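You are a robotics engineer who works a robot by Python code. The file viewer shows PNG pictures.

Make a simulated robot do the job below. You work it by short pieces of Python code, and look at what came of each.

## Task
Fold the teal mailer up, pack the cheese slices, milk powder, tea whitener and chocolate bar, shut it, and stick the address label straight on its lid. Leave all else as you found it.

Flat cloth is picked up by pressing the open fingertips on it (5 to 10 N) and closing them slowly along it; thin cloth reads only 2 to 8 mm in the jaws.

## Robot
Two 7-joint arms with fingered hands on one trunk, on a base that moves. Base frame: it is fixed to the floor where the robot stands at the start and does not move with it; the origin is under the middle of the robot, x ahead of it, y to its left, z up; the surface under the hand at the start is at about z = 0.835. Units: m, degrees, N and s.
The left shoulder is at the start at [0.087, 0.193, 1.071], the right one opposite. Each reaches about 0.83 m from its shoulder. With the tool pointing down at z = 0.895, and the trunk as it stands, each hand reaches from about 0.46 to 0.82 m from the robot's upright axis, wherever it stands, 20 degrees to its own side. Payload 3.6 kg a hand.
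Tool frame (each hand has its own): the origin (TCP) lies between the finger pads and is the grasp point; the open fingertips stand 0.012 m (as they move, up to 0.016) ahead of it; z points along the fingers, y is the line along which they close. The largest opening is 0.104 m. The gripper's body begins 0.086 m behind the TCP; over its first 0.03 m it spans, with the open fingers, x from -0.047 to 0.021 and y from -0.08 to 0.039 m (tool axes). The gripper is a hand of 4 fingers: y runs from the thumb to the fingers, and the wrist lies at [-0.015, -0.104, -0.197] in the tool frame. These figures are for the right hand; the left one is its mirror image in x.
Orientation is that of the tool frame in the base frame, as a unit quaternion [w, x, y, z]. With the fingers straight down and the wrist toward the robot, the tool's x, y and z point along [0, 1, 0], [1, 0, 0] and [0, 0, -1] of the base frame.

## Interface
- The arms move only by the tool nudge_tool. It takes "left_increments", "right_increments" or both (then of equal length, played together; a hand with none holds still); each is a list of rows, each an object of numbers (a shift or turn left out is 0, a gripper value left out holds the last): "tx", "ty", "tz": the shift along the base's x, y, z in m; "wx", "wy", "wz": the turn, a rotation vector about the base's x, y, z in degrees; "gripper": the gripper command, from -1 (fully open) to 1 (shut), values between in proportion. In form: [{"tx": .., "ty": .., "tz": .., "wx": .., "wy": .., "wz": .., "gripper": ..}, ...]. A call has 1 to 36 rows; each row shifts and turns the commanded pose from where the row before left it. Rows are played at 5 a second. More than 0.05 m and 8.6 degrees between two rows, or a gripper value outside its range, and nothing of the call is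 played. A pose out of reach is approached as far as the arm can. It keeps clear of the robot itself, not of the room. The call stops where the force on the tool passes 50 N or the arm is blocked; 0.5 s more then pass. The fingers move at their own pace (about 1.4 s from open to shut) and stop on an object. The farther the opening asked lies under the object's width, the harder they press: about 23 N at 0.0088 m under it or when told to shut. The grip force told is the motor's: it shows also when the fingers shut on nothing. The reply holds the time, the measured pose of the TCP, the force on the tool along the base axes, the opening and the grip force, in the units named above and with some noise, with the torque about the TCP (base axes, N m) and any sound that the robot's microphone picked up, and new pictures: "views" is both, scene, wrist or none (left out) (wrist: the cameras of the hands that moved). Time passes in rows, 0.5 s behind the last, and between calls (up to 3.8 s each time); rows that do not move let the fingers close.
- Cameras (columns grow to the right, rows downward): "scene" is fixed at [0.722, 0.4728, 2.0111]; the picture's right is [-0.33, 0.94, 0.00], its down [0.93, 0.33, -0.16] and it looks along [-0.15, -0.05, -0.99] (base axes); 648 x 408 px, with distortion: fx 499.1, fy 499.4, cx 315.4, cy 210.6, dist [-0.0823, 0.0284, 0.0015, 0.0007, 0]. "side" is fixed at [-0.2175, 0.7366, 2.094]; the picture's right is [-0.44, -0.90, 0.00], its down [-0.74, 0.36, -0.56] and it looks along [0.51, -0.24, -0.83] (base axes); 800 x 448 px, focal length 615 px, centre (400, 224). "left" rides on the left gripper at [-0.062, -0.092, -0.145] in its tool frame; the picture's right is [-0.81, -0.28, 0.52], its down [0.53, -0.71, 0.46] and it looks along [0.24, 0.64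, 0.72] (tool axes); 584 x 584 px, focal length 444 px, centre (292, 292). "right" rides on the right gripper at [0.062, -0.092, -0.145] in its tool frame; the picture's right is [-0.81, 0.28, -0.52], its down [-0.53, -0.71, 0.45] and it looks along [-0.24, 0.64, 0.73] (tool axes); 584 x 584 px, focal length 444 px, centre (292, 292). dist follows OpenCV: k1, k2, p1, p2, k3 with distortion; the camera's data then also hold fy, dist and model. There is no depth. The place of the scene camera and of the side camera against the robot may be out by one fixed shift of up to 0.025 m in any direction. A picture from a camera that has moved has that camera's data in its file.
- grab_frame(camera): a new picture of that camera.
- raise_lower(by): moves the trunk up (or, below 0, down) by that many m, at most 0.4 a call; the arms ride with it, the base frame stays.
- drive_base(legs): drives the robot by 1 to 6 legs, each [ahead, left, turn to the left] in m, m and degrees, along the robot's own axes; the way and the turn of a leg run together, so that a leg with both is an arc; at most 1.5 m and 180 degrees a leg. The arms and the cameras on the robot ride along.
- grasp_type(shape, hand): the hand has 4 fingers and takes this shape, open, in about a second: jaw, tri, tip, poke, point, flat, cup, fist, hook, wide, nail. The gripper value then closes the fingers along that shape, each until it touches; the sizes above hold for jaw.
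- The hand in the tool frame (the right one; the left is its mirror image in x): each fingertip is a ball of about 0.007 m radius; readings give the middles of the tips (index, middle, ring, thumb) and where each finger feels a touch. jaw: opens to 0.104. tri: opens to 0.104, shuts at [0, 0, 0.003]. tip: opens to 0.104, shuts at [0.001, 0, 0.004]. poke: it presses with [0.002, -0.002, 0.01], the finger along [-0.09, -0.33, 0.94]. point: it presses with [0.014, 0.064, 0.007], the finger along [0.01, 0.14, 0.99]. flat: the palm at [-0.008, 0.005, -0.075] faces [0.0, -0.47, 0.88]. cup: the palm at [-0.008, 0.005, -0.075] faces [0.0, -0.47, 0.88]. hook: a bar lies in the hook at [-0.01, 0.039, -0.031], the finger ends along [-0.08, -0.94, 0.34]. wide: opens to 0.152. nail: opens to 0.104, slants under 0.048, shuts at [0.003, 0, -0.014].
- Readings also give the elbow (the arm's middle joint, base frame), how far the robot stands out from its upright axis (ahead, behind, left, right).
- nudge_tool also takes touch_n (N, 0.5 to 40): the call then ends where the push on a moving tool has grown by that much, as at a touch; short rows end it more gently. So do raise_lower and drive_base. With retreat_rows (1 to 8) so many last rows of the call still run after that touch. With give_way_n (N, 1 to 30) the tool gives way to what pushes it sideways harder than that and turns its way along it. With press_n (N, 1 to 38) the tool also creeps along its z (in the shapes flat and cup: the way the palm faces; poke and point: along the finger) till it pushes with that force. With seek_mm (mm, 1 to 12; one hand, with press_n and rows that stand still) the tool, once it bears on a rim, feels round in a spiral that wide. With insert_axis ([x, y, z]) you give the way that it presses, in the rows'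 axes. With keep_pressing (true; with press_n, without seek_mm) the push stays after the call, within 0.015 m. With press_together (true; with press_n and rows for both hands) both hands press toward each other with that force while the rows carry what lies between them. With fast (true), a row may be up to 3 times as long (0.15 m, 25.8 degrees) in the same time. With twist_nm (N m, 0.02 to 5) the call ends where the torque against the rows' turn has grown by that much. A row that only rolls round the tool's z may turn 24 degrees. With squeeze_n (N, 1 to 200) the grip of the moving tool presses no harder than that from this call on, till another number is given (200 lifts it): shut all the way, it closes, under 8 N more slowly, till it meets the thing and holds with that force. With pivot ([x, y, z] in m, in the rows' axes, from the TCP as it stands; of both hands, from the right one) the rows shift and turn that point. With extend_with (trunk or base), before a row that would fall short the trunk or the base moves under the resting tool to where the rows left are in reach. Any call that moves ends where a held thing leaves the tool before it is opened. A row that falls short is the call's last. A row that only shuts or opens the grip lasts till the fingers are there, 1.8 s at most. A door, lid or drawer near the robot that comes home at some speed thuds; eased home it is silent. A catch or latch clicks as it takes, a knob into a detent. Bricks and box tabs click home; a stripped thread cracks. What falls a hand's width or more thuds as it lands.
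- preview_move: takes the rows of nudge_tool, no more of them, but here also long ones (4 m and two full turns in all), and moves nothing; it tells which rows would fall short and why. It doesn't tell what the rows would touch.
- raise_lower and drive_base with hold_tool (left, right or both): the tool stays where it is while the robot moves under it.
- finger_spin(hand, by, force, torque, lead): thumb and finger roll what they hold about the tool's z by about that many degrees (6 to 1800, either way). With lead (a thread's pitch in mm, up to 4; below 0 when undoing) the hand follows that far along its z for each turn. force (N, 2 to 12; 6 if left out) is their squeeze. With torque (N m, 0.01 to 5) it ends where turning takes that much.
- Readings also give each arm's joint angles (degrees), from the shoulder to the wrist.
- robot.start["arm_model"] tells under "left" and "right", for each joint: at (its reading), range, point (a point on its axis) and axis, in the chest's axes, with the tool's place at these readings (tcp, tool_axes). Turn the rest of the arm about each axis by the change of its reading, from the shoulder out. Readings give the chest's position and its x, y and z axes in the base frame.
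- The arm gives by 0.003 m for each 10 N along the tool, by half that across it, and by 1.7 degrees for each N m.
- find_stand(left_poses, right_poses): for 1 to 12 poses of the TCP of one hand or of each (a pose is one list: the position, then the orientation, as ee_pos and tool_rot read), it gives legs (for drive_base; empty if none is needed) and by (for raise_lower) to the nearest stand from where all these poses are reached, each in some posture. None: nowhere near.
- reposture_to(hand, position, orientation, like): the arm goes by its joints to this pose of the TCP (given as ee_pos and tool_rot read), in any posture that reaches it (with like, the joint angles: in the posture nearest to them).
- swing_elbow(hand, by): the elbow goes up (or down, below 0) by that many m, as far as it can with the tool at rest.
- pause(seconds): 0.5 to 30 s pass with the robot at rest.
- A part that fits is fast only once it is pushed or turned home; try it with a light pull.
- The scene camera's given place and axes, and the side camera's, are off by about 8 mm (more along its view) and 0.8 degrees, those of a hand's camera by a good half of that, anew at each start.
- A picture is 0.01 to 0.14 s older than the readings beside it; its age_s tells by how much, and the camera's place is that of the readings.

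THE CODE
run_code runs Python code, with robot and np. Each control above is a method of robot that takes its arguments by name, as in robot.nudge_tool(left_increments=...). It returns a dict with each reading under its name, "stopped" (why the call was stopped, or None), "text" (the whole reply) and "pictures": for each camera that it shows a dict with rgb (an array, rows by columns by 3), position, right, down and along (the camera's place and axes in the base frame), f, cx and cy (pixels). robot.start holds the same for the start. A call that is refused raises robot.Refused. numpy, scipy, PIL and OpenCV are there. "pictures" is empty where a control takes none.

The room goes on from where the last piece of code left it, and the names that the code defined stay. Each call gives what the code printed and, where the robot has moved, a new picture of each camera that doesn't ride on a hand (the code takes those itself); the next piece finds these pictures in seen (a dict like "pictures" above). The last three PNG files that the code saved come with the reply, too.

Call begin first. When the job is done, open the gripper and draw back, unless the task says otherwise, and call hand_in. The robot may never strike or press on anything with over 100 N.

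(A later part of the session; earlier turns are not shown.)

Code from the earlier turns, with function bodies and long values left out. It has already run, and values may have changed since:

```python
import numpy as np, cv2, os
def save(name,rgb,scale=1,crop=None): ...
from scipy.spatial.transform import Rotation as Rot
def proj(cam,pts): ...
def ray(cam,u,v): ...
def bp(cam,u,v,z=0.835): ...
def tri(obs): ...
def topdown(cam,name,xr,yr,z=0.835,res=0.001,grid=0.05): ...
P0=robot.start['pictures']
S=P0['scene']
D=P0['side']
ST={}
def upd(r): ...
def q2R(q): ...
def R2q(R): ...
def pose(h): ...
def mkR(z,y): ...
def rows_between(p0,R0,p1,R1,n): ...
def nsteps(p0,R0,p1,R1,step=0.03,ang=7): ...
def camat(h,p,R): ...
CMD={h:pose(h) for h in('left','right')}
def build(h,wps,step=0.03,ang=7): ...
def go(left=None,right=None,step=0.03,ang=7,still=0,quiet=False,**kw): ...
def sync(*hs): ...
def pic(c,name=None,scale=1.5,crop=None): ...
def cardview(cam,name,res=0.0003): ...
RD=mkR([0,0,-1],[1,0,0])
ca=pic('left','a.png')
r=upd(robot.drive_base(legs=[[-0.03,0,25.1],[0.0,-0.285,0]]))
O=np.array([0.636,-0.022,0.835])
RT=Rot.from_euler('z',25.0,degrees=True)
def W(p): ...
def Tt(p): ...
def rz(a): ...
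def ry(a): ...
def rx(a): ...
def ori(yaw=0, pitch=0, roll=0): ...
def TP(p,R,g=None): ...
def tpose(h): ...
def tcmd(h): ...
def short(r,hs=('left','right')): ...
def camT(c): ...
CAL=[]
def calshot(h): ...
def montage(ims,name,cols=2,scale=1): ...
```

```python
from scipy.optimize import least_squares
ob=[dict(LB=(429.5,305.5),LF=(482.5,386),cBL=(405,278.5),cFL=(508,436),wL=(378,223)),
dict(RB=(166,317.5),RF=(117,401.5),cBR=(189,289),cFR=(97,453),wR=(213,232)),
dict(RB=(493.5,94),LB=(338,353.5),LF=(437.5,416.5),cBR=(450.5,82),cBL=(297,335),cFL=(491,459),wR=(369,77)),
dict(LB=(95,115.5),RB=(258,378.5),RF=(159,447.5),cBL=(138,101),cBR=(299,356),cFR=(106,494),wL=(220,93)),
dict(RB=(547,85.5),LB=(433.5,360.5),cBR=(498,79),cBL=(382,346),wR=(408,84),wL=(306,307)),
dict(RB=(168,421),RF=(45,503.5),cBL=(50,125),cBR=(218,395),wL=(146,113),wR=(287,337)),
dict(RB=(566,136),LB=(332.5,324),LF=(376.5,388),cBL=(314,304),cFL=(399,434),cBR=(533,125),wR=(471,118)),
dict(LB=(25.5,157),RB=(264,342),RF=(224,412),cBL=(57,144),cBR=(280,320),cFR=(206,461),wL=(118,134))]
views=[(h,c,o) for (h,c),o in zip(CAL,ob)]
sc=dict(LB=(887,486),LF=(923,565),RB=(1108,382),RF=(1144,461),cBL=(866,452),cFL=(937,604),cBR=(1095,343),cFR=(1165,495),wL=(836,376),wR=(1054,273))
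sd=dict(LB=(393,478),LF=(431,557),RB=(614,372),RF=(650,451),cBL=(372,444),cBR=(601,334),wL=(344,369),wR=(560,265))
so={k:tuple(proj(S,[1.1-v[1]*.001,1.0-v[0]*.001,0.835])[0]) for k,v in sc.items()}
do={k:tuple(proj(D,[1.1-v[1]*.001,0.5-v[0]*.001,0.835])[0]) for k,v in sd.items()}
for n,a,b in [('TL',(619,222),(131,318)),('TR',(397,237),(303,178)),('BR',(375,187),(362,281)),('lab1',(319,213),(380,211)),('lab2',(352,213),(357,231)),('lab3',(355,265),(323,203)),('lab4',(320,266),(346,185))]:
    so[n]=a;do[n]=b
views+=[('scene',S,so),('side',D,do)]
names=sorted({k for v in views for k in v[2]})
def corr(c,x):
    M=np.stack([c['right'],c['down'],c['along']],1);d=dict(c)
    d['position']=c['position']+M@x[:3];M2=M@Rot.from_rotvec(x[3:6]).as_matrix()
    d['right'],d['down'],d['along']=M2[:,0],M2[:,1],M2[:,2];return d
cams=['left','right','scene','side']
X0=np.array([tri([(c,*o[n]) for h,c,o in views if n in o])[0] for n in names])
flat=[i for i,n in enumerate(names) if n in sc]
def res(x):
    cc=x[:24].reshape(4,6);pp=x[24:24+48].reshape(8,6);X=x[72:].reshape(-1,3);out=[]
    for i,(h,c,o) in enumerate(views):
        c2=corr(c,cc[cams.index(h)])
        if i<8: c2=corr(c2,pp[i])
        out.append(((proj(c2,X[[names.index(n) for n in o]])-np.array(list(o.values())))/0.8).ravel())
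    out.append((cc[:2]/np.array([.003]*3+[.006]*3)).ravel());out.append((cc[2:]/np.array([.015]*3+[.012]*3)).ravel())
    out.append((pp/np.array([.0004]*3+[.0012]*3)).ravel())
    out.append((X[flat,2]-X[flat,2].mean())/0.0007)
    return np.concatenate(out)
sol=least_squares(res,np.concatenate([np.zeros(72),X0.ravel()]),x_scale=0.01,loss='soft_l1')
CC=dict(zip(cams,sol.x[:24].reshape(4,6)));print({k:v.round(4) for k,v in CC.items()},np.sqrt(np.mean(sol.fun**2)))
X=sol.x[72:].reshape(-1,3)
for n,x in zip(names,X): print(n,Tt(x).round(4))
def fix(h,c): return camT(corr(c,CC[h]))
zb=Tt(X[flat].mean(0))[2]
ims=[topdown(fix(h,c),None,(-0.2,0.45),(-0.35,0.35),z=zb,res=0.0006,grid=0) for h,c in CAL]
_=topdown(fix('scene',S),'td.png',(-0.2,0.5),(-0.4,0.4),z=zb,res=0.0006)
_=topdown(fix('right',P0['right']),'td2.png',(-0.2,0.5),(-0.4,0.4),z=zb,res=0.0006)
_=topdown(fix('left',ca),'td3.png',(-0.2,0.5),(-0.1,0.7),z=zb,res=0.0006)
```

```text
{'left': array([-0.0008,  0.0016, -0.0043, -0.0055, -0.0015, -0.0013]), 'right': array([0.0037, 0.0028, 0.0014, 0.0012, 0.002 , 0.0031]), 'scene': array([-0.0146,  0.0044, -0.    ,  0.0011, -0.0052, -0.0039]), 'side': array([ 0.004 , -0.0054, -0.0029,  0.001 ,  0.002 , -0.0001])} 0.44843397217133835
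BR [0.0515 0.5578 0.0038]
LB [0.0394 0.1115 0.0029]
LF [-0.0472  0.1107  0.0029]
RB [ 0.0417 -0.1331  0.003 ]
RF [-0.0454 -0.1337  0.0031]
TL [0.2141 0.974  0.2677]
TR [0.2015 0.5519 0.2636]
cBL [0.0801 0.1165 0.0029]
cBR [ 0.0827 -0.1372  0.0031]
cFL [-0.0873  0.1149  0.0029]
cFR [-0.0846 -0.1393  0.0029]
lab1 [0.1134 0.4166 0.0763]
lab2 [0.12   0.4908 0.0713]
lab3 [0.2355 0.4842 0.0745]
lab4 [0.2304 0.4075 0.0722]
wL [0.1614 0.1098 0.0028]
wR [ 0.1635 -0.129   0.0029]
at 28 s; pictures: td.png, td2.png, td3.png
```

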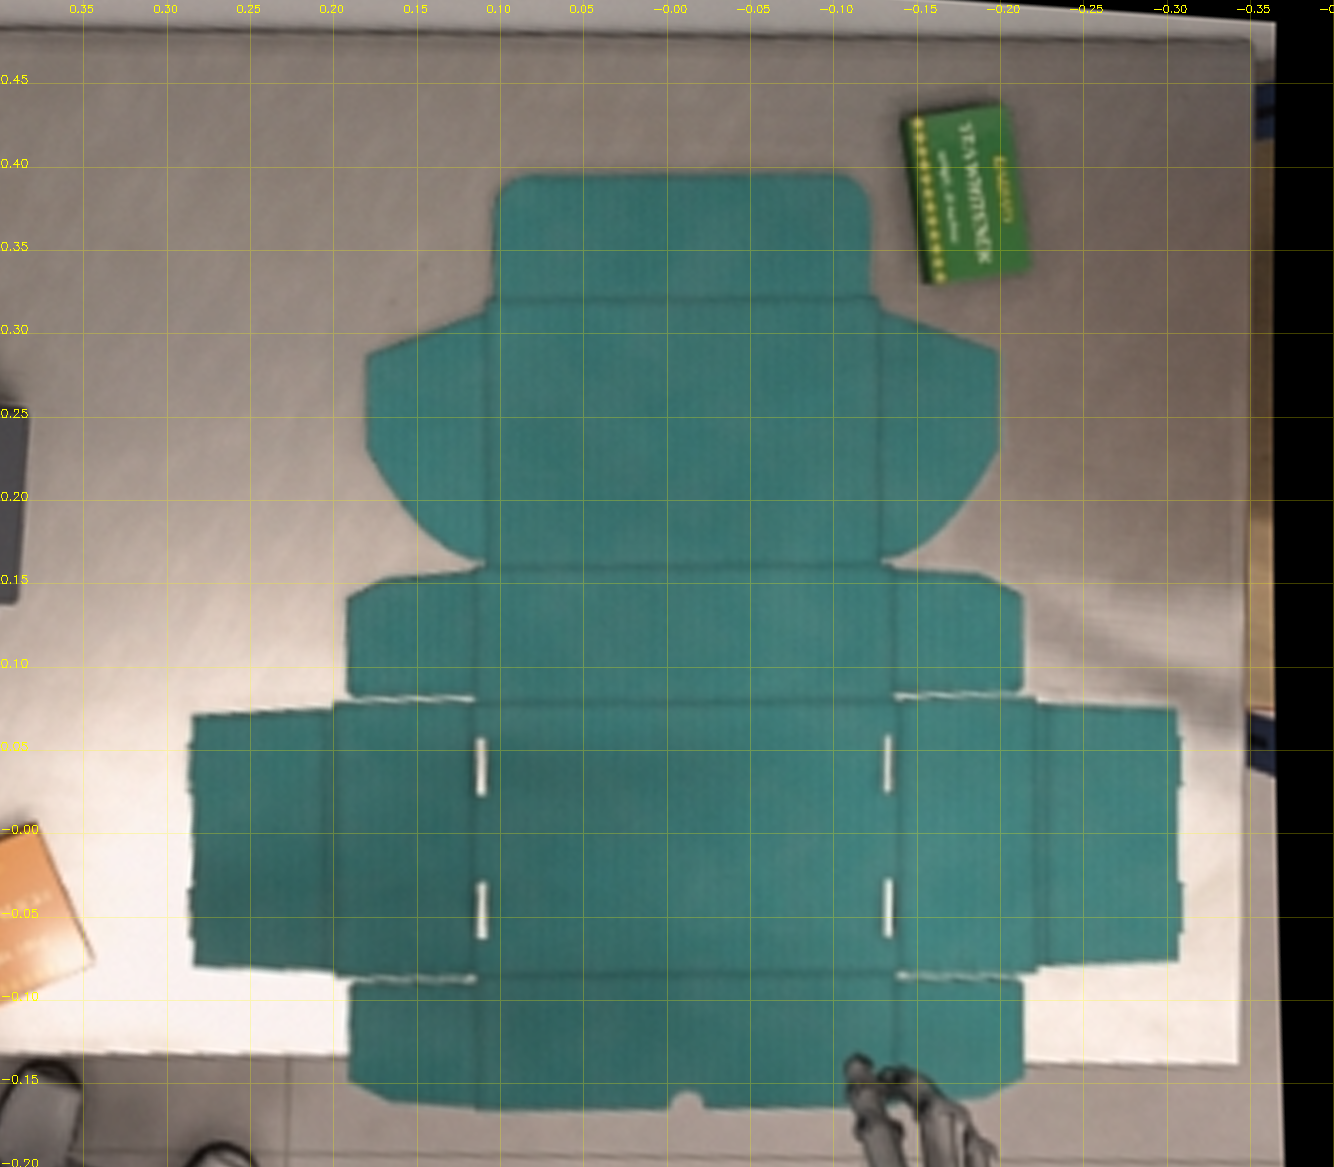

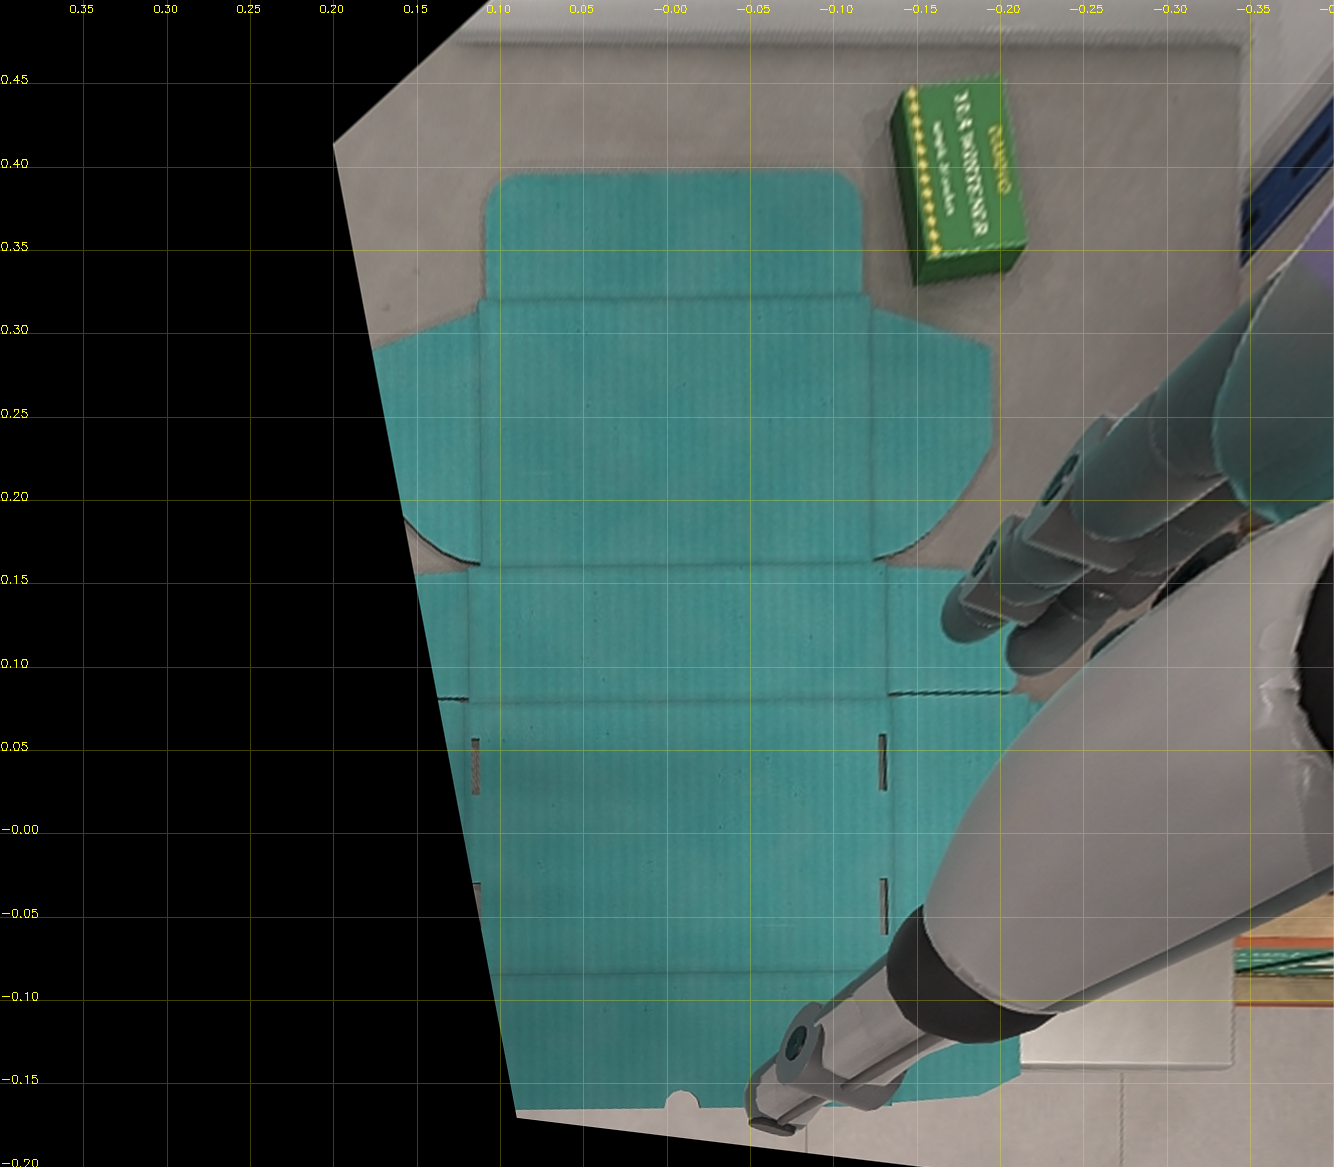

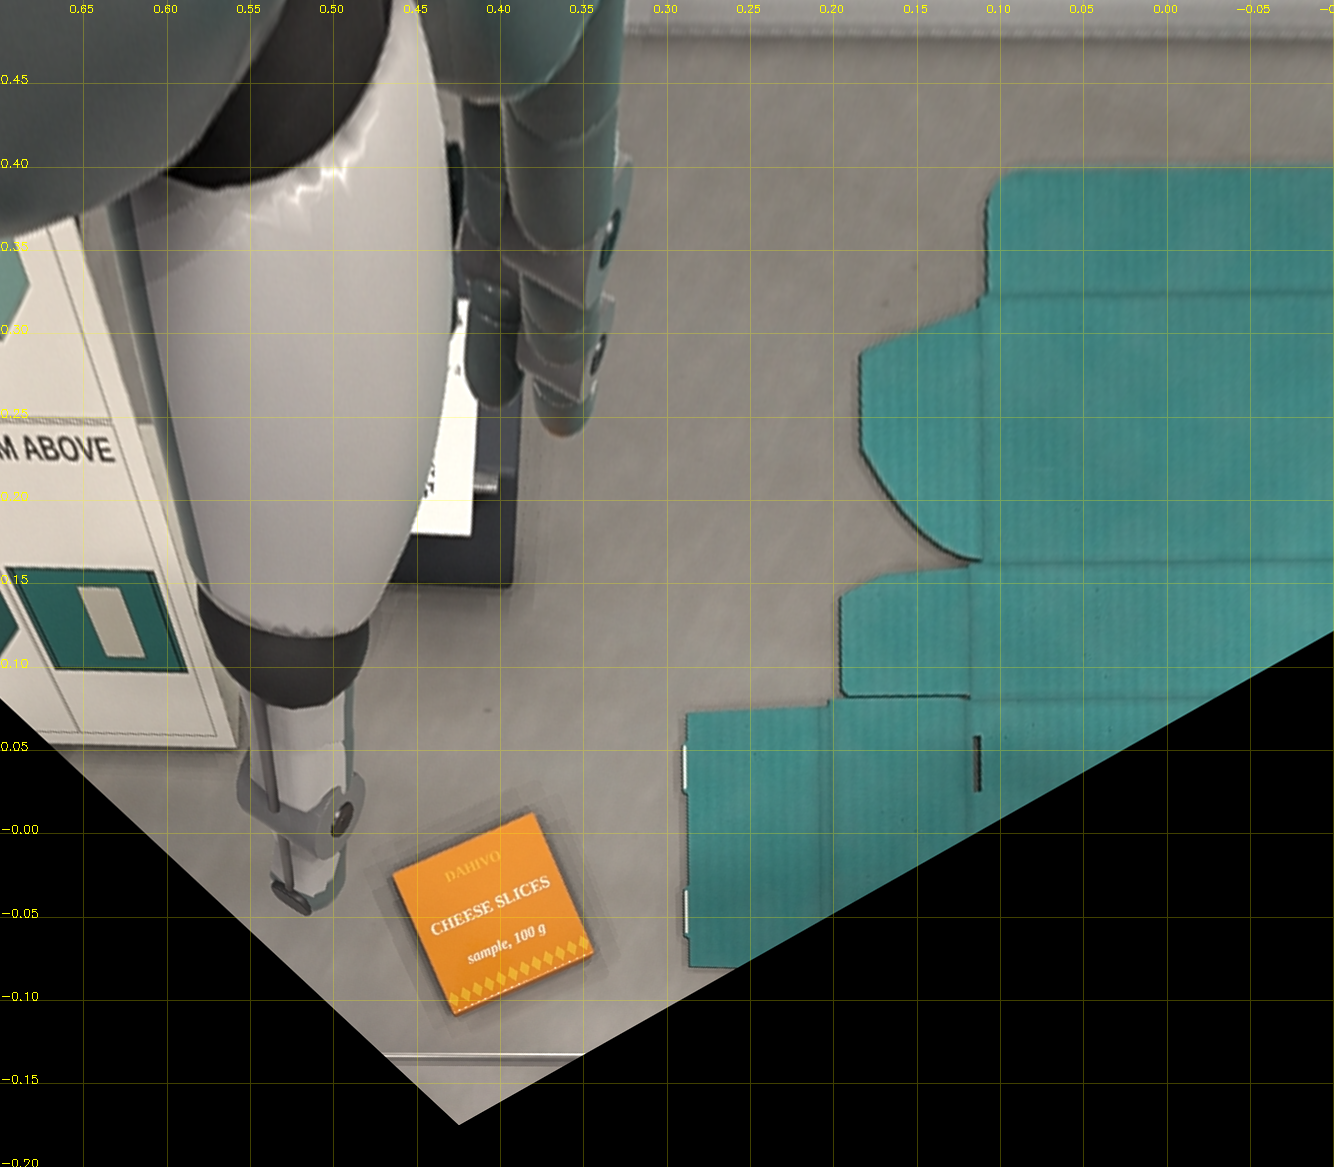

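```python
AM=robot.start['arm_model']
def rotm(a,t):
    a=a/np.linalg.norm(a);K=np.array([[0,-a[2],a[1]],[a[2],0,-a[0]],[-a[1],a[0],0]])
    return np.eye(3)+np.sin(t)*K+(1-np.cos(t))*K@K
AMn={h:{k:np.array(v,float) for k,v in AM[h].items()} for h in AM}
def fk_chest(h,q):
    m=AMn[h];R=np.eye(3);t=np.zeros(3);pts=[];ax=[]
    for i in range(7):
        pts.append(R@m['point'][i]+t);ax.append(R@m['axis'][i])
        Ri=rotm(m['axis'][i],np.radians(q[i]-m['at'][i]));ti=m['point'][i]-Ri@m['point'][i]
        t=R@ti+t;R=R@Ri
    return R@m['tcp']+t,R@m['tool_axes'].T,np.array(pts),np.array(ax)
def chestT():
    return Tt(ST['chest position']),RT.inv().as_matrix()@np.array(ST['chest axes']).T
def fk(h,q,ch=None):
    c,C=ch or chestT();p,R,pts,ax=fk_chest(h,q)
    return c+C@p,C@R,c+pts@C.T,ax@C.T
def ik(h,p,R,q0,ch=None,it=80,margin=3):
    q=np.array(q0,float);lo,hi=AMn[h]['range'].T;Rm=R.as_matrix();ch=ch or chestT()
    for k in range(it):
        pp,RR,pts,ax=fk(h,q,ch)
        e=np.concatenate([np.array(p)-pp,0.2*Rot.from_matrix(Rm@RR.T).as_rotvec()])
        J=np.vstack([np.cross(ax,pp-pts).T,0.2*ax.T])
        s=(q-(lo+hi)/2)/((hi-lo)/2);w=1/(1+30*s**8)
        Jw=J*w;Ji=(Jw.T)@np.linalg.inv(J@Jw.T+1e-4*np.eye(6))
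        dq=Ji@e
        if k<it-15: dq+=(np.eye(7)-Ji@J)@(-0.15*s**5)
        dq=np.degrees(dq);n=np.abs(dq).max()
        if n>15: dq*=15/n
        q=np.clip(q+dq,lo+margin,hi-margin)
        if n<0.02 and np.linalg.norm(e)<2e-4: break
    return q,np.linalg.norm(e)
def ikall(h,p,R,n=12,ch=None,seed=0):
    rng=np.random.default_rng(seed);lo,hi=AMn[h]['range'].T;out=[]
    for i in range(n):
        q,e=ik(h,p,R,lo+(hi-lo)*rng.uniform(.15,.85,7),ch)
        if e<1e-3 and all(np.abs(q-o).max()>25 for o in out): out.append(q)
    return out
for h in('left','right'):
    p,R,pts,ax=fk(h,ST[h+'_joint angles']);print(p,tpose(h)[0],pts[3],Tt(ST[h+'_elbow']))
print(chestT())
for h,p,R in[('left',[-0.02,0.14,0.14],ori(-70,35)),('right',[0,-0.05,0.12],ori(0)),('left',[0,0.05,0.02],ori(0)),('right',[-0.15,-0.05,0.0],ori(0,60))]:
    print(h,p)
    for q in ikall(h,p,R): print('  ',q.round(),fk(h,q)[2][3].round(2))
```

```text
[-0.12178628  0.12217588  0.12978219] [-0.12023209  0.12193681  0.1291    ] [-0.32296574  0.44791332  0.28421755] [-0.32105419  0.44916679  0.2843    ]
[-0.12248152 -0.11969916  0.13077026] [-0.12057734 -0.12086602  0.1286    ] [-0.33495445 -0.44176243  0.25696304] [-0.3358522  -0.44197207  0.2568    ]
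(array([-0.52819259,  0.00874298,  0.251     ]), array([[ 0.82825209,  0.00278617,  0.56034185],
       [-0.00224478,  1.00001625, -0.00155653],
       [-0.5604    ,  0.        ,  0.8282    ]]))
left [-0.02, 0.14, 0.14]
   [121.  61. -85.  93. -31.  42. 114.] [-0.33  0.46  0.23]
   [ 156.  -15.  136.   93.  -70. -107. -134.] [-0.24  0.14  0.38]
   [-27. 125.  50.  93.   7.  38.  86.] [-0.33  0.45  0.32]
   [ 159.   51. -142.   93. -159.  -40. -104.] [-0.33  0.43  0.34]
   [ -13.  138.   22.   93. -139.  -46. -118.] [-0.32  0.4   0.38]
   [ 81.  40. -18.  93. 103. -71. -42.] [-0.31  0.39  0.09]
right [0, -0.05, 0.12]
   [133.  31. -87. 100.  64. -82.  70.] [-0.23 -0.32  0.28]
   [ 135.   31.  -91.  100. -114.   80. -109.] [-0.24 -0.32  0.29]
left [0, 0.05, 0.02]
   [124.  29. -94. 100.  53. -76.  77.] [-0.22  0.33  0.24]
   [ 129.   29. -101.  100. -124.   72. -100.] [-0.22  0.33  0.26]
right [-0.15, -0.05, 0.0]
   [  32.   29.  -56.  133.  105.   63. -104.] [-0.51 -0.32 -0.04]
   [ 13.  12. -35. 133. -79. -37.  68.] [-0.6  -0.23 -0.06]
   [ 34.  30. -57. 133. -74. -64.  76.] [-0.5  -0.32 -0.04]
at 28 s; pictures: none, as the robot has not moved
```

```python
def picT(c,name=None,scale=1.5,crop=None):
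    return fix(c,pic(c,name,scale,crop))
def shape(h,s):
    r=upd(robot.grasp_type(shape=s,hand=h));return r
def grip(h,g,n=1,**kw):
    r=upd(robot.nudge_tool(**{h+'_increments':[{'gripper':g}]+[{'tx':0.}]*(n-1)},**kw));return r
def gw(w,mx=0.104): return 1-2*w/mx
go(left=[TP([-0.06,0.2,0.16],ori(-40,20)),TP([-0.04,0.13,0.14],ori(-65,35))],right=TP([0.04,-0.08,0.13],ori(0)))
ims=[];SH={}
for s,g in[('nail',gw(0.04)),('nail',1),('point',-1),('poke',-1),('jaw',1),('flat',-1)]:
    if ST['right_shape']!=s: shape('right',s)
    if g!=-1: grip('right',g,3)
    c=picT('left');ims.append(c['rgb']);SH[(s,g)]=(c,tpose('right'));print(s,g,ST['right_fingertips'],ST['right_grip_width'])
montage(ims,'m1.png',3)
```

```text
t=30.5 stopped=None
  left T=[-0.0393  0.1291  0.1391] F=[-0.4  0.6  1.1] w=0.1034 gf=0.1
  right T=[ 0.0397 -0.0795  0.1314] F=[-0.3  0.6  0.7] w=0.1037 gf=0.1
nail 0.23076923076923073 [[0.0013, 0.0265, -0.0139], [-0.009, -0.0039, -0.0468], [-0.0253, -0.0068, -0.056], [0.0005, -0.0282, -0.0153]] 0.0408
nail 1 [[0.004, 0.0026, -0.0145], [-0.0086, -0.0034, -0.0499], [-0.025, -0.0074, -0.0581], [0.0017, -0.0073, -0.0143]] 0.0
point -1 [[0.0143, 0.0647, -0.0019], [-0.0086, -0.008, -0.0548], [-0.0245, -0.01, -0.057], [0.0186, 0.0335, -0.0284]] 0.0
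poke -1 [[0.0016, 0.004, 0.0039], [-0.009, -0.003, -0.0446], [-0.0255, -0.0073, -0.0527], [0.0095, 0.0015, -0.0388]] 0.0
jaw 1 [[0.0042, 0.0028, 0.004], [-0.0101, 0.0017, 0.0032], [-0.0262, 0.0041, 0.0003], [-0.001, -0.0042, 0.0016]] 0.0001
flat -1 [[0.0115, 0.0915, -0.0183], [-0.0107, 0.1034, -0.0156], [-0.0329, 0.0911, -0.0167], [0.0447, 0.0541, -0.0464]] 0.096
at 46 s; pictures: scene, side, m1.png
```

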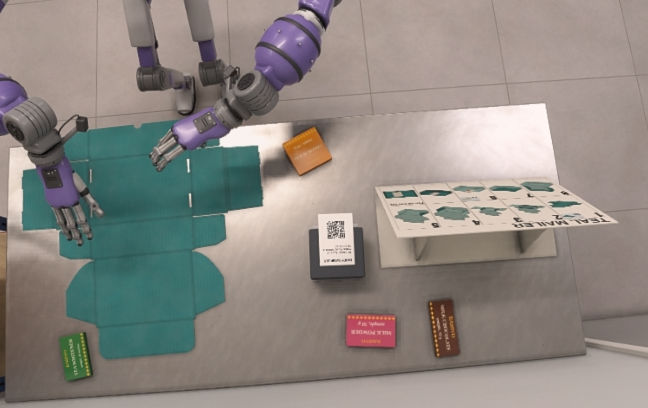

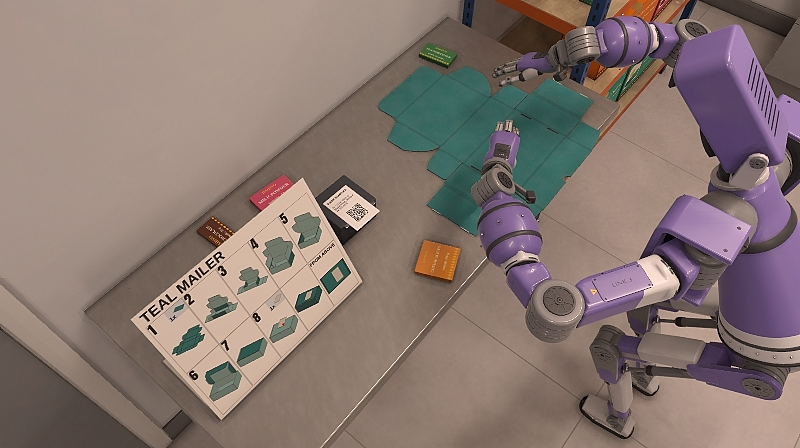

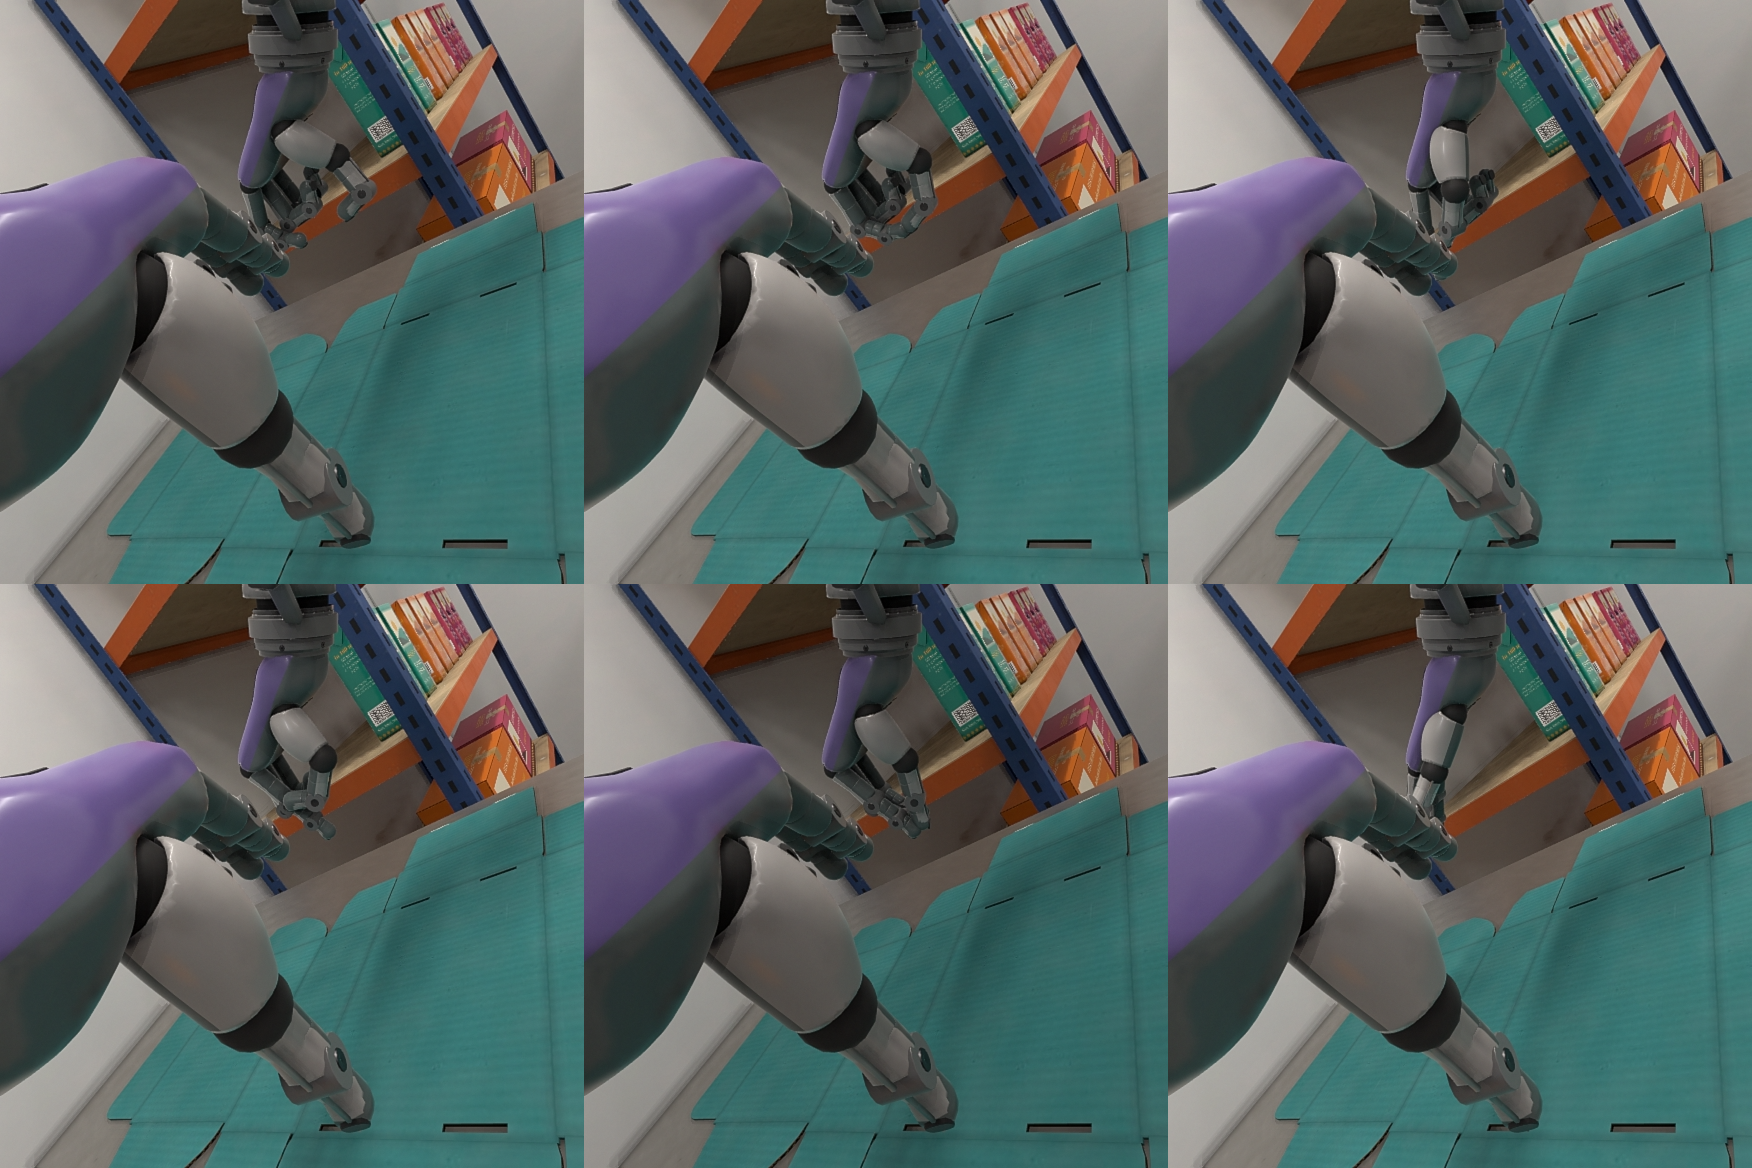

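```python
shape('left','fist')
go(left=TP([-0.01,0.09,0.13],ori(-62,38)))
def planeview(cam,o,ea,eb,ar,br,res=0.0004,grid=0.02):
    a=np.arange(ar[0],ar[1],res);b=np.arange(br[0],br[1],res)
    B,A=np.meshgrid(b,a,indexing='ij')
    uv=proj(cam,np.array(o)+A.reshape(-1,1)*np.array(ea)+B.reshape(-1,1)*np.array(eb)).reshape(A.shape+(2,)).astype(np.float32)
    im=cv2.remap(np.ascontiguousarray(cam['rgb']),uv[...,0],uv[...,1],cv2.INTER_CUBIC);ov=im.copy()
    if grid:
        for x in np.arange(np.ceil(ar[0]/grid)*grid,ar[1],grid):
            c=int(round((x-ar[0])/res));cv2.line(ov,(c,0),(c,im.shape[0]),(255,255,0),1)
        for y in np.arange(np.ceil(br[0]/grid)*grid,br[1],grid):
            r=int(round((y-br[0])/res));cv2.line(ov,(0,r),(im.shape[1],r),(255,255,0),1)
        im=cv2.addWeighted(im,0.75,ov,0.25,0)
        for x in np.arange(np.ceil(ar[0]/grid)*grid,ar[1],grid):
            cv2.putText(im,'%d'%round(x*1000),(int((x-ar[0])/res)-10,12),0,0.4,(255,255,0),1)
        for y in np.arange(np.ceil(br[0]/grid)*grid,br[1],grid):
            cv2.putText(im,'%d'%round(y*1000),(0,int((y-br[0])/res)),0,0.4,(255,255,0),1)
    return im
ims=[];SH={}
for s,g in[('nail',gw(0.04)),('point',-1),('poke',-1),('jaw',1),('jaw',-1),('hook',-1)]:
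    if ST['right_shape']!=s: shape('right',s)
    if s in('nail','jaw'): grip('right',g,3)
    c=picT('left');p,R=tpose('right');SH[(s,g)]=(c,p,R,ST['right_fingertips']);M=R.as_matrix()
    ims.append(planeview(c,p,M[:,1],M[:,2],(-0.12,0.10),(-0.18,0.03)))
    print(s,g,ST['right_fingertips'])
montage(ims,'m1.png',3)
save('a.png',SH[('nail',gw(0.04))][0]['rgb'],2)
```

```text
t=48.9 stopped=None
  left T=[-0.011   0.0899  0.1306] F=[-0.3  0.1  0.1] w=0.0958 gf=0.1
nail 0.23076923076923073 [[0.0012, 0.0273, -0.0144], [-0.0092, -0.004, -0.046], [-0.0251, -0.0065, -0.055], [0.0017, -0.0284, -0.0144]]
point -1 [[0.0141, 0.0634, -0.001], [-0.0097, -0.0068, -0.0549], [-0.0253, -0.0094, -0.0568], [0.0187, 0.0327, -0.0273]]
poke -1 [[0.0018, 0.0034, 0.0044], [-0.0082, -0.0048, -0.0433], [-0.0254, -0.0066, -0.0491], [0.0133, 0.0008, -0.0385]]
jaw 1 [[0.0076, 0.0024, 0.0044], [-0.012, 0.0019, 0.0013], [-0.028, 0.0037, -0.0002], [-0.0009, -0.0013, 0.0004]]
jaw -1 [[0.0075, 0.0578, 0.0032], [-0.0119, 0.0586, 0.004], [-0.0273, 0.0601, 0.0], [0.0002, -0.059, 0.0018]]
hook -1 [[0.0085, 0.0347, -0.015], [-0.0111, 0.0405, -0.008], [-0.0281, 0.0325, -0.0148], [0.0491, 0.049, -0.0419]]
at 69 s; pictures: scene, side, m1.png, a.png
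```

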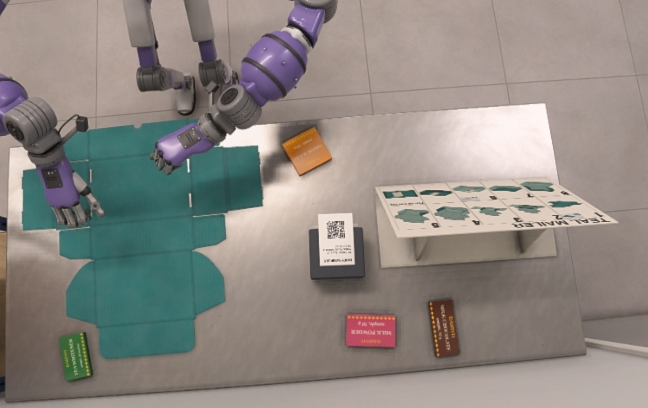

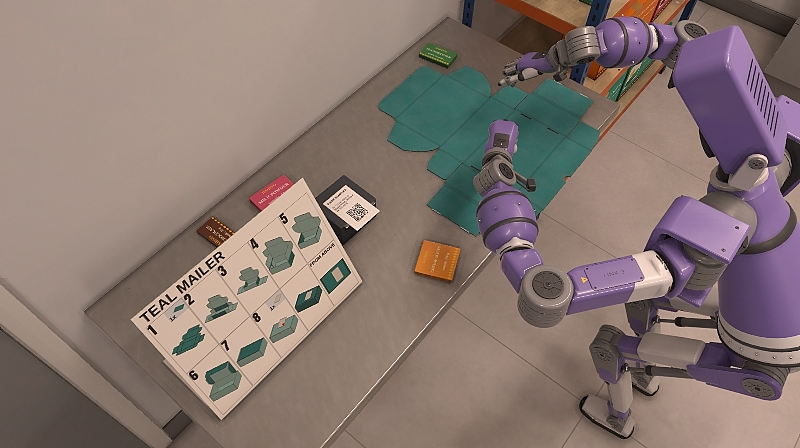

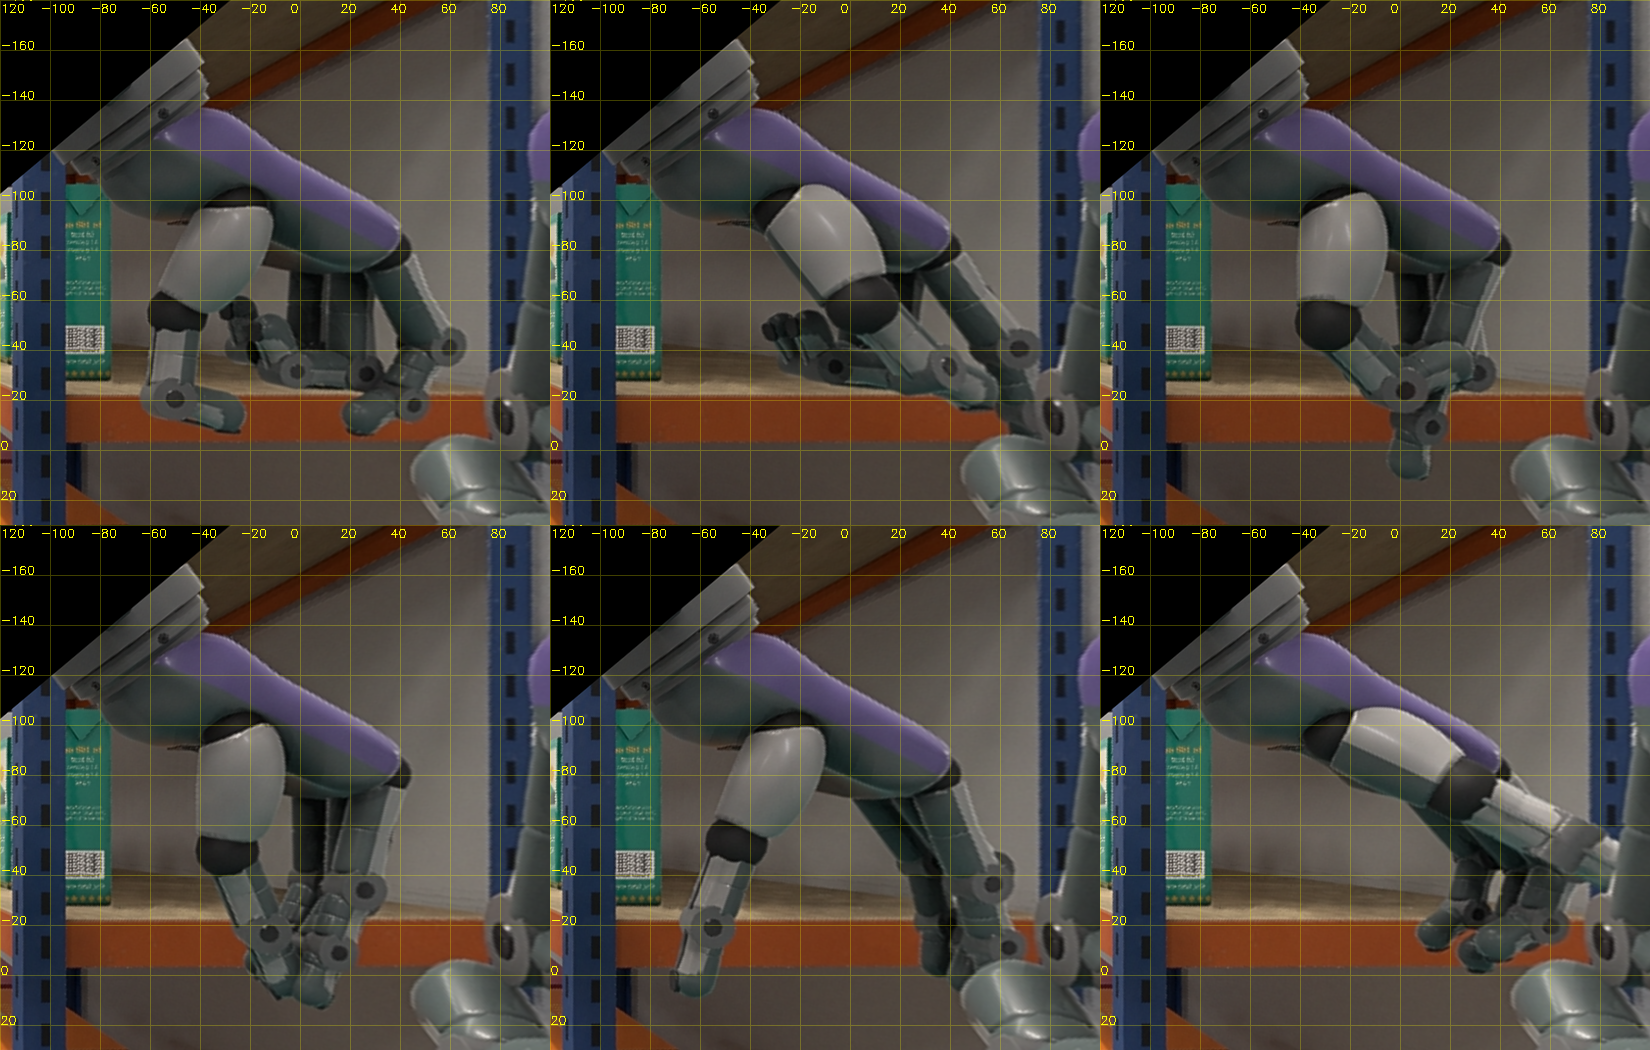

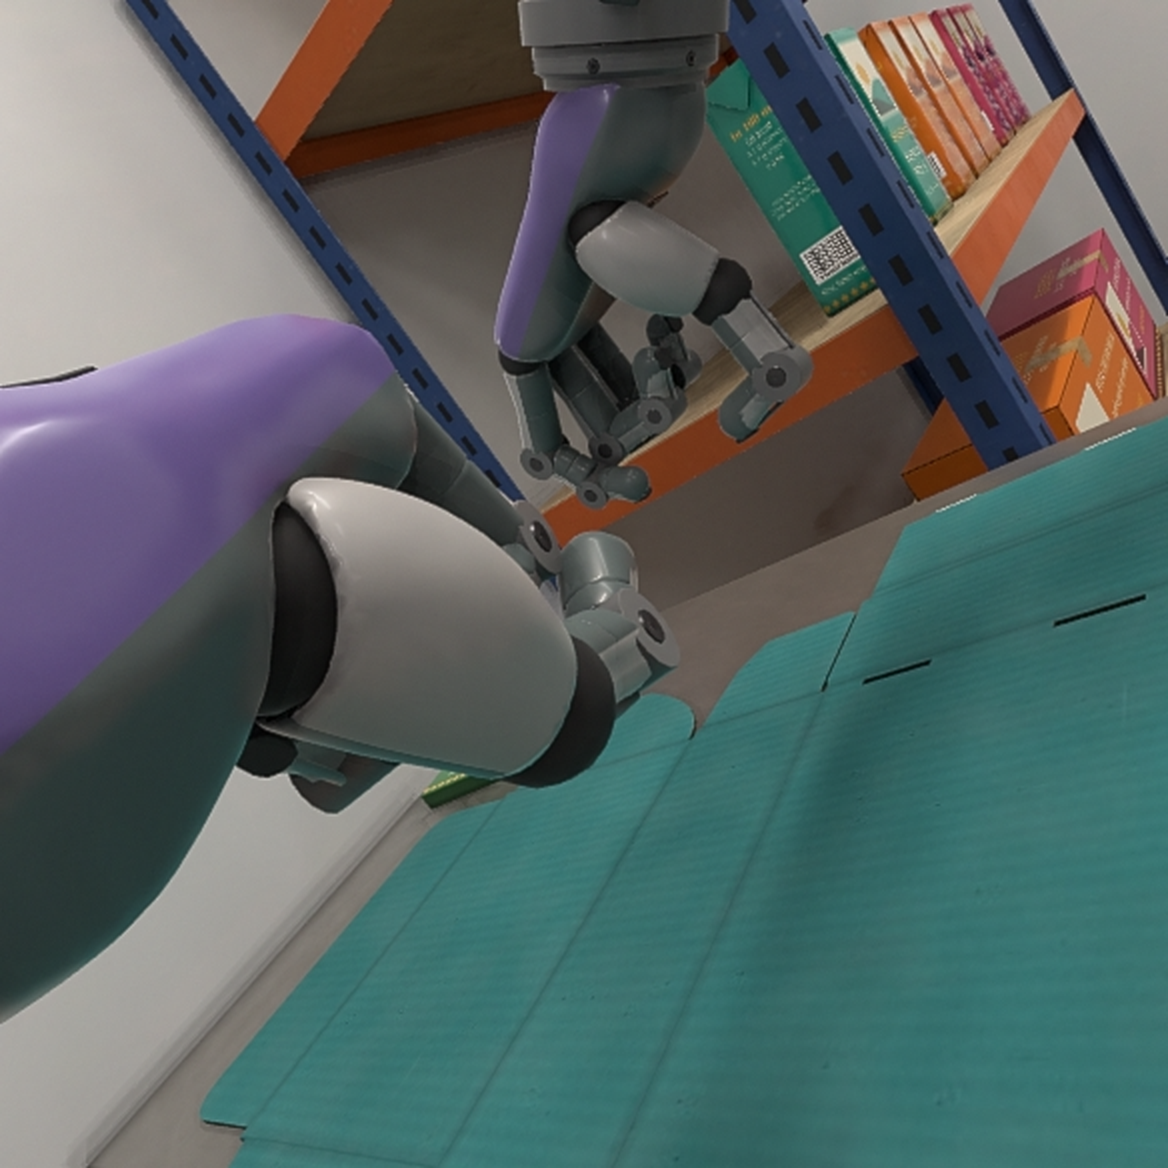

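```python
def mir(h,v): 
    v=np.array(v,float);return v*np.array([-1,1,1]) if h=='left' else v
def PT(h,off,p,R,g=None):
    return TP(np.array(p,float)-R.apply(mir(h,off)),R,g)
THUMB=[0,-0.059,0.002];POKE=[0.002,0.003,0.004];POINT=[0.014,0.064,-0.001]
def tips(h):
    p,R=tpose(h);return p+R.apply(np.array(ST[h+'_fingertips']))
def prev(left=None,right=None):
    kw={}
    for h,w in(('left',left),('right',right)):
        if w is not None: kw[h+'_increments']=build(h,[w] if isinstance(w,tuple) else w,0.06,14)[0]
    n=max(len(v) for v in kw.values())
    for k in kw: kw[k]+=[{'tx':0.}]*(n-len(kw[k]))
    t=robot.preview_move(**kw)['text'];print('\n'.join(l for l in t.split('\n') if 'fingertips at' not in l))
shape('left','jaw');shape('right','jaw')
go(left=TP([0.02,0.07,0.04],ori(-60),gw(0.06)),right=PT('right',THUMB,[-0.17,-0.09,0.08],ori(15,45)))
def fw(a,r=0.06,off=0.009,y=-0.08,cx=-0.084):
    a=np.radians(a);return np.array([cx-r*np.cos(a)-off*np.sin(a),y,0.002+r*np.sin(a)-off*np.cos(a)])
path=[PT('right',THUMB,[-0.20,-0.08,0.02],ori(10,60)),PT('right',THUMB,[-0.20,-0.08,-0.028],ori(10,60)),PT('right',THUMB,[-0.150,-0.08,-0.028],ori(10,60)),PT('right',THUMB,[-0.150,-0.08,0.012],ori(10,60))]
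path+=[PT('right',THUMB,fw(a),ori(10,np.interp(a,[40,90],[60,25]))) for a in(30,45,60,75,90)]
prev(right=path)
r=go(left=TP([0.02,0.07,0.005],ori(-60)),step=0.003,touch_n=3)
print(r['text']);print(tips('left'))
```

```text
!! right off by [0.0401 0.0193 0.0011], 12.9 deg
t=72.8 stopped=None
  left T=[0.02   0.0701 0.0398] F=[-1.6 -0.2 -0.8] w=0.0598 gf=0.1
  right T=[-0.0866 -0.079   0.1242] F=[ 0.1  0.4 -0.4] w=0.0988 gf=0.0
  # right hand out of reach, approached as far as the arm can: row 6 (row 6: joint 4 at its end (1 is at the shoulder); short by 0.021 m and 6.0 degrees)
right hand would fall short: row 1, 2, 3, 4, 5, 6, 7, 8 (row 1: joint 4, 5 at its end (1 is at the shoulder); short by 0.032 m and 8.0 degrees; another posture of the arm reaches the last pose; with extend_with the robot looks for a place from which the rows are in reach)
t=75.6 stopped=stopped in row 11 (left hand): the force on the tool changed by as much as was asked; the commanded pose now lies on the row's line, as far along as the tool got
  left T=[0.0193 0.0698 0.0148] F=[0.3 0.2 1.6] w=0.0598 gf=0.1
  # left_touch: [-, [0.0095, 0.0359, 0.0116], -, -]
  # stopped in row 11 (left hand): the force on the tool changed by as much as was asked; the commanded pose now lies on the row's line, as far along as the tool got
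time: 75.6
left_ee_pos: [0.624, 0.0494, 0.8498]
left_tool_rot: [-0.001, 0.887, 0.461, -0.001]
left_wrist_force: [0.2, 0.3, 1.6]
left_wrist_torque: [-0.01, -0.08, -0.01]
left_grip_width: 0.0598
left_finger_force: 0.1
left_shape: jaw
left_fingertips: [[-0.0052, 0.0373, 0.0037], [0.0099, 0.0369, 0.0045], [0.0285, 0.0377, 0.0002], [0.0004, -0.0385, 0.0028]]
left_touch: [-, [0.0095, 0.0359, 0.0116], -, -]
left_joint angles: [-45.4, 146.7, 68.8, 82.0, 114.2, -40.9, -21.5]
left_elbow: [0.2739, 0.1939, 1.1129]
right_ee_pos: [0.5914, -0.1302, 0.9616]
right_tool_rot: [0.122, 0.44, 0.852, 0.255]
right_wrist_force: [-0.1, 0.2, 0.2]
right_wrist_torque: [-0.03, -0.01, 0.01]
right_grip_width: 0.0988
right_finger_force: 0.1
right_shape: jaw
right_fingertips: [[0.0062, 0.058, 0.0026], [-0.0113, 0.0585, 0.004], [-0.0266, 0.0602, 0.0002], [0.0002, -0.0589, 0.0012]]
right_joint angles: [118.9, 53.9, -84.7, 144.0, -159.9, 80.5, -95.8]
right_elbow: [0.5373, -0.5335, 1.0534]
left joints allow a turn about the tool's z of: [10.0, -50.0]
trunk travel left (down, up): [-0.301, 0.235]
robot x, y, heading: [0.095, -0.2655, 24.9]
stands out: [0.68, 0.284, 0.417, 0.492]
chest position: [0.1546, -0.2367, 1.0831]
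chest axes: [[0.7506, 0.3474, -0.5621], [-0.4201, 0.9075, 0.0], [0.5101, 0.2361, 0.8271]]
stopped in row 11 (left hand): the force on the tool changed by as much as was asked; the commanded pose now lies on the row's line, as far along as the tool got
[[0.03339207 0.0348676  0.01100382]
 [0.04627778 0.04274856 0.01019202]
 [0.06280613 0.05132576 0.01447399]
 [0.00043417 0.10335393 0.01210354]]
at 76 s; pictures: scene, side
```

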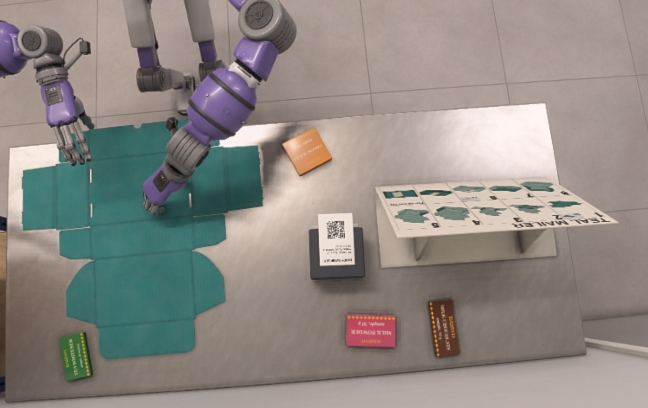

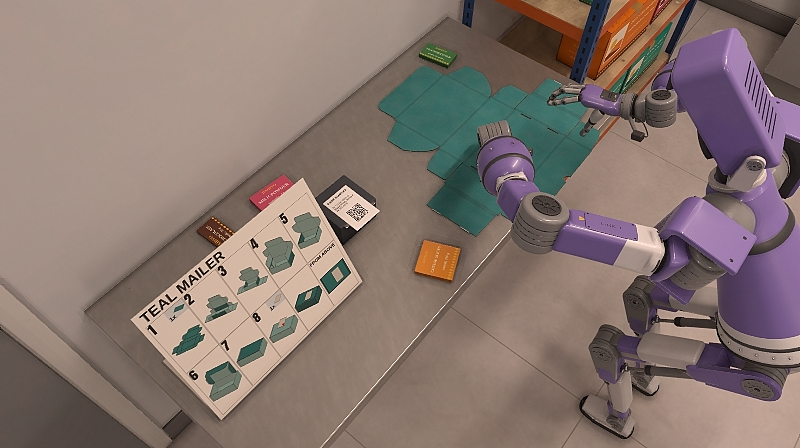

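```python
sync()
go(left=[TP([0.02,0.07,0.06],ori(-55)),TP([-0.04,0.22,0.22],ori(0,10))],right=TP([-0.04,-0.16,0.22],ori(0,10)))
r=upd(robot.drive_base(legs=[[-0.08,-0.015,0]]));short(r);sync()
def repost(h,p,R,like):
    pw,Rw,_=TP(p,R)
    r=upd(robot.reposture_to(hand=h,position=[float(x) for x in pw],orientation=R2q(Rw),like=[float(x) for x in like]));sync(h);short(r,[h]);print(ST[h+'_joint angles'],Tt(ST[h+'_elbow']).round(2));return r
for h,p in(('left',[-0.10,0.2,0.22]),('right',[-0.10,-0.16,0.22])):
    q,e=ik(h,p,ori(0,25),[90,40,-60,110,20,-80,70]);print(h,q.round(),e,ST[h+'_joint angles'])
    repost(h,p,ori(0,25),q)
```

```text
t=78.1 stopped=None
  left T=[-0.0417  0.2191  0.2206] F=[0.8 0.2 0.2] w=0.0600 gf=0.1
  right T=[-0.0406 -0.1594  0.2185] F=[ 0.1 -0.3  0. ] w=0.0988 gf=0.1
t=79.5 stopped=None
  left T=[-0.1194  0.2043  0.2211] F=[-0.4 -0.7  0. ] w=0.0600 gf=0.1
  right T=[-0.1181 -0.1761  0.2193] F=[-0.9 -0.2  0.1] w=0.0988 gf=0.1
left [124.  61. -65. 124.  50. -79.  60.] 6.767207801171483e-05 [1.8, 126.6, 50.1, 115.3, 81.8, -59.1, 62.4]
t=83.8 stopped=None
  left T=[-0.1014  0.2005  0.2202] F=[-1.1  1.1 -0.1] w=0.0600 gf=0.1
[118.9, 60.3, -60.1, 124.2, 48.3, -81.4, 58.9] [-0.41  0.44  0.24]
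right [130.  53. -73. 124.  47. -83.  69.] 9.198769465219556e-05 [135.3, 52.2, -73.4, 115.9, -114.1, 87.8, -119.2]
t=88.4 stopped=None
  right T=[-0.1    -0.1616  0.2202] F=[-0.3 -0.5  0.3] w=0.0986 gf=0.1
[125.7, 52.1, -69.0, 124.2, 45.5, -85.3, 67.0] [-0.38 -0.43  0.26]
at 88 s; pictures: scene, side
```

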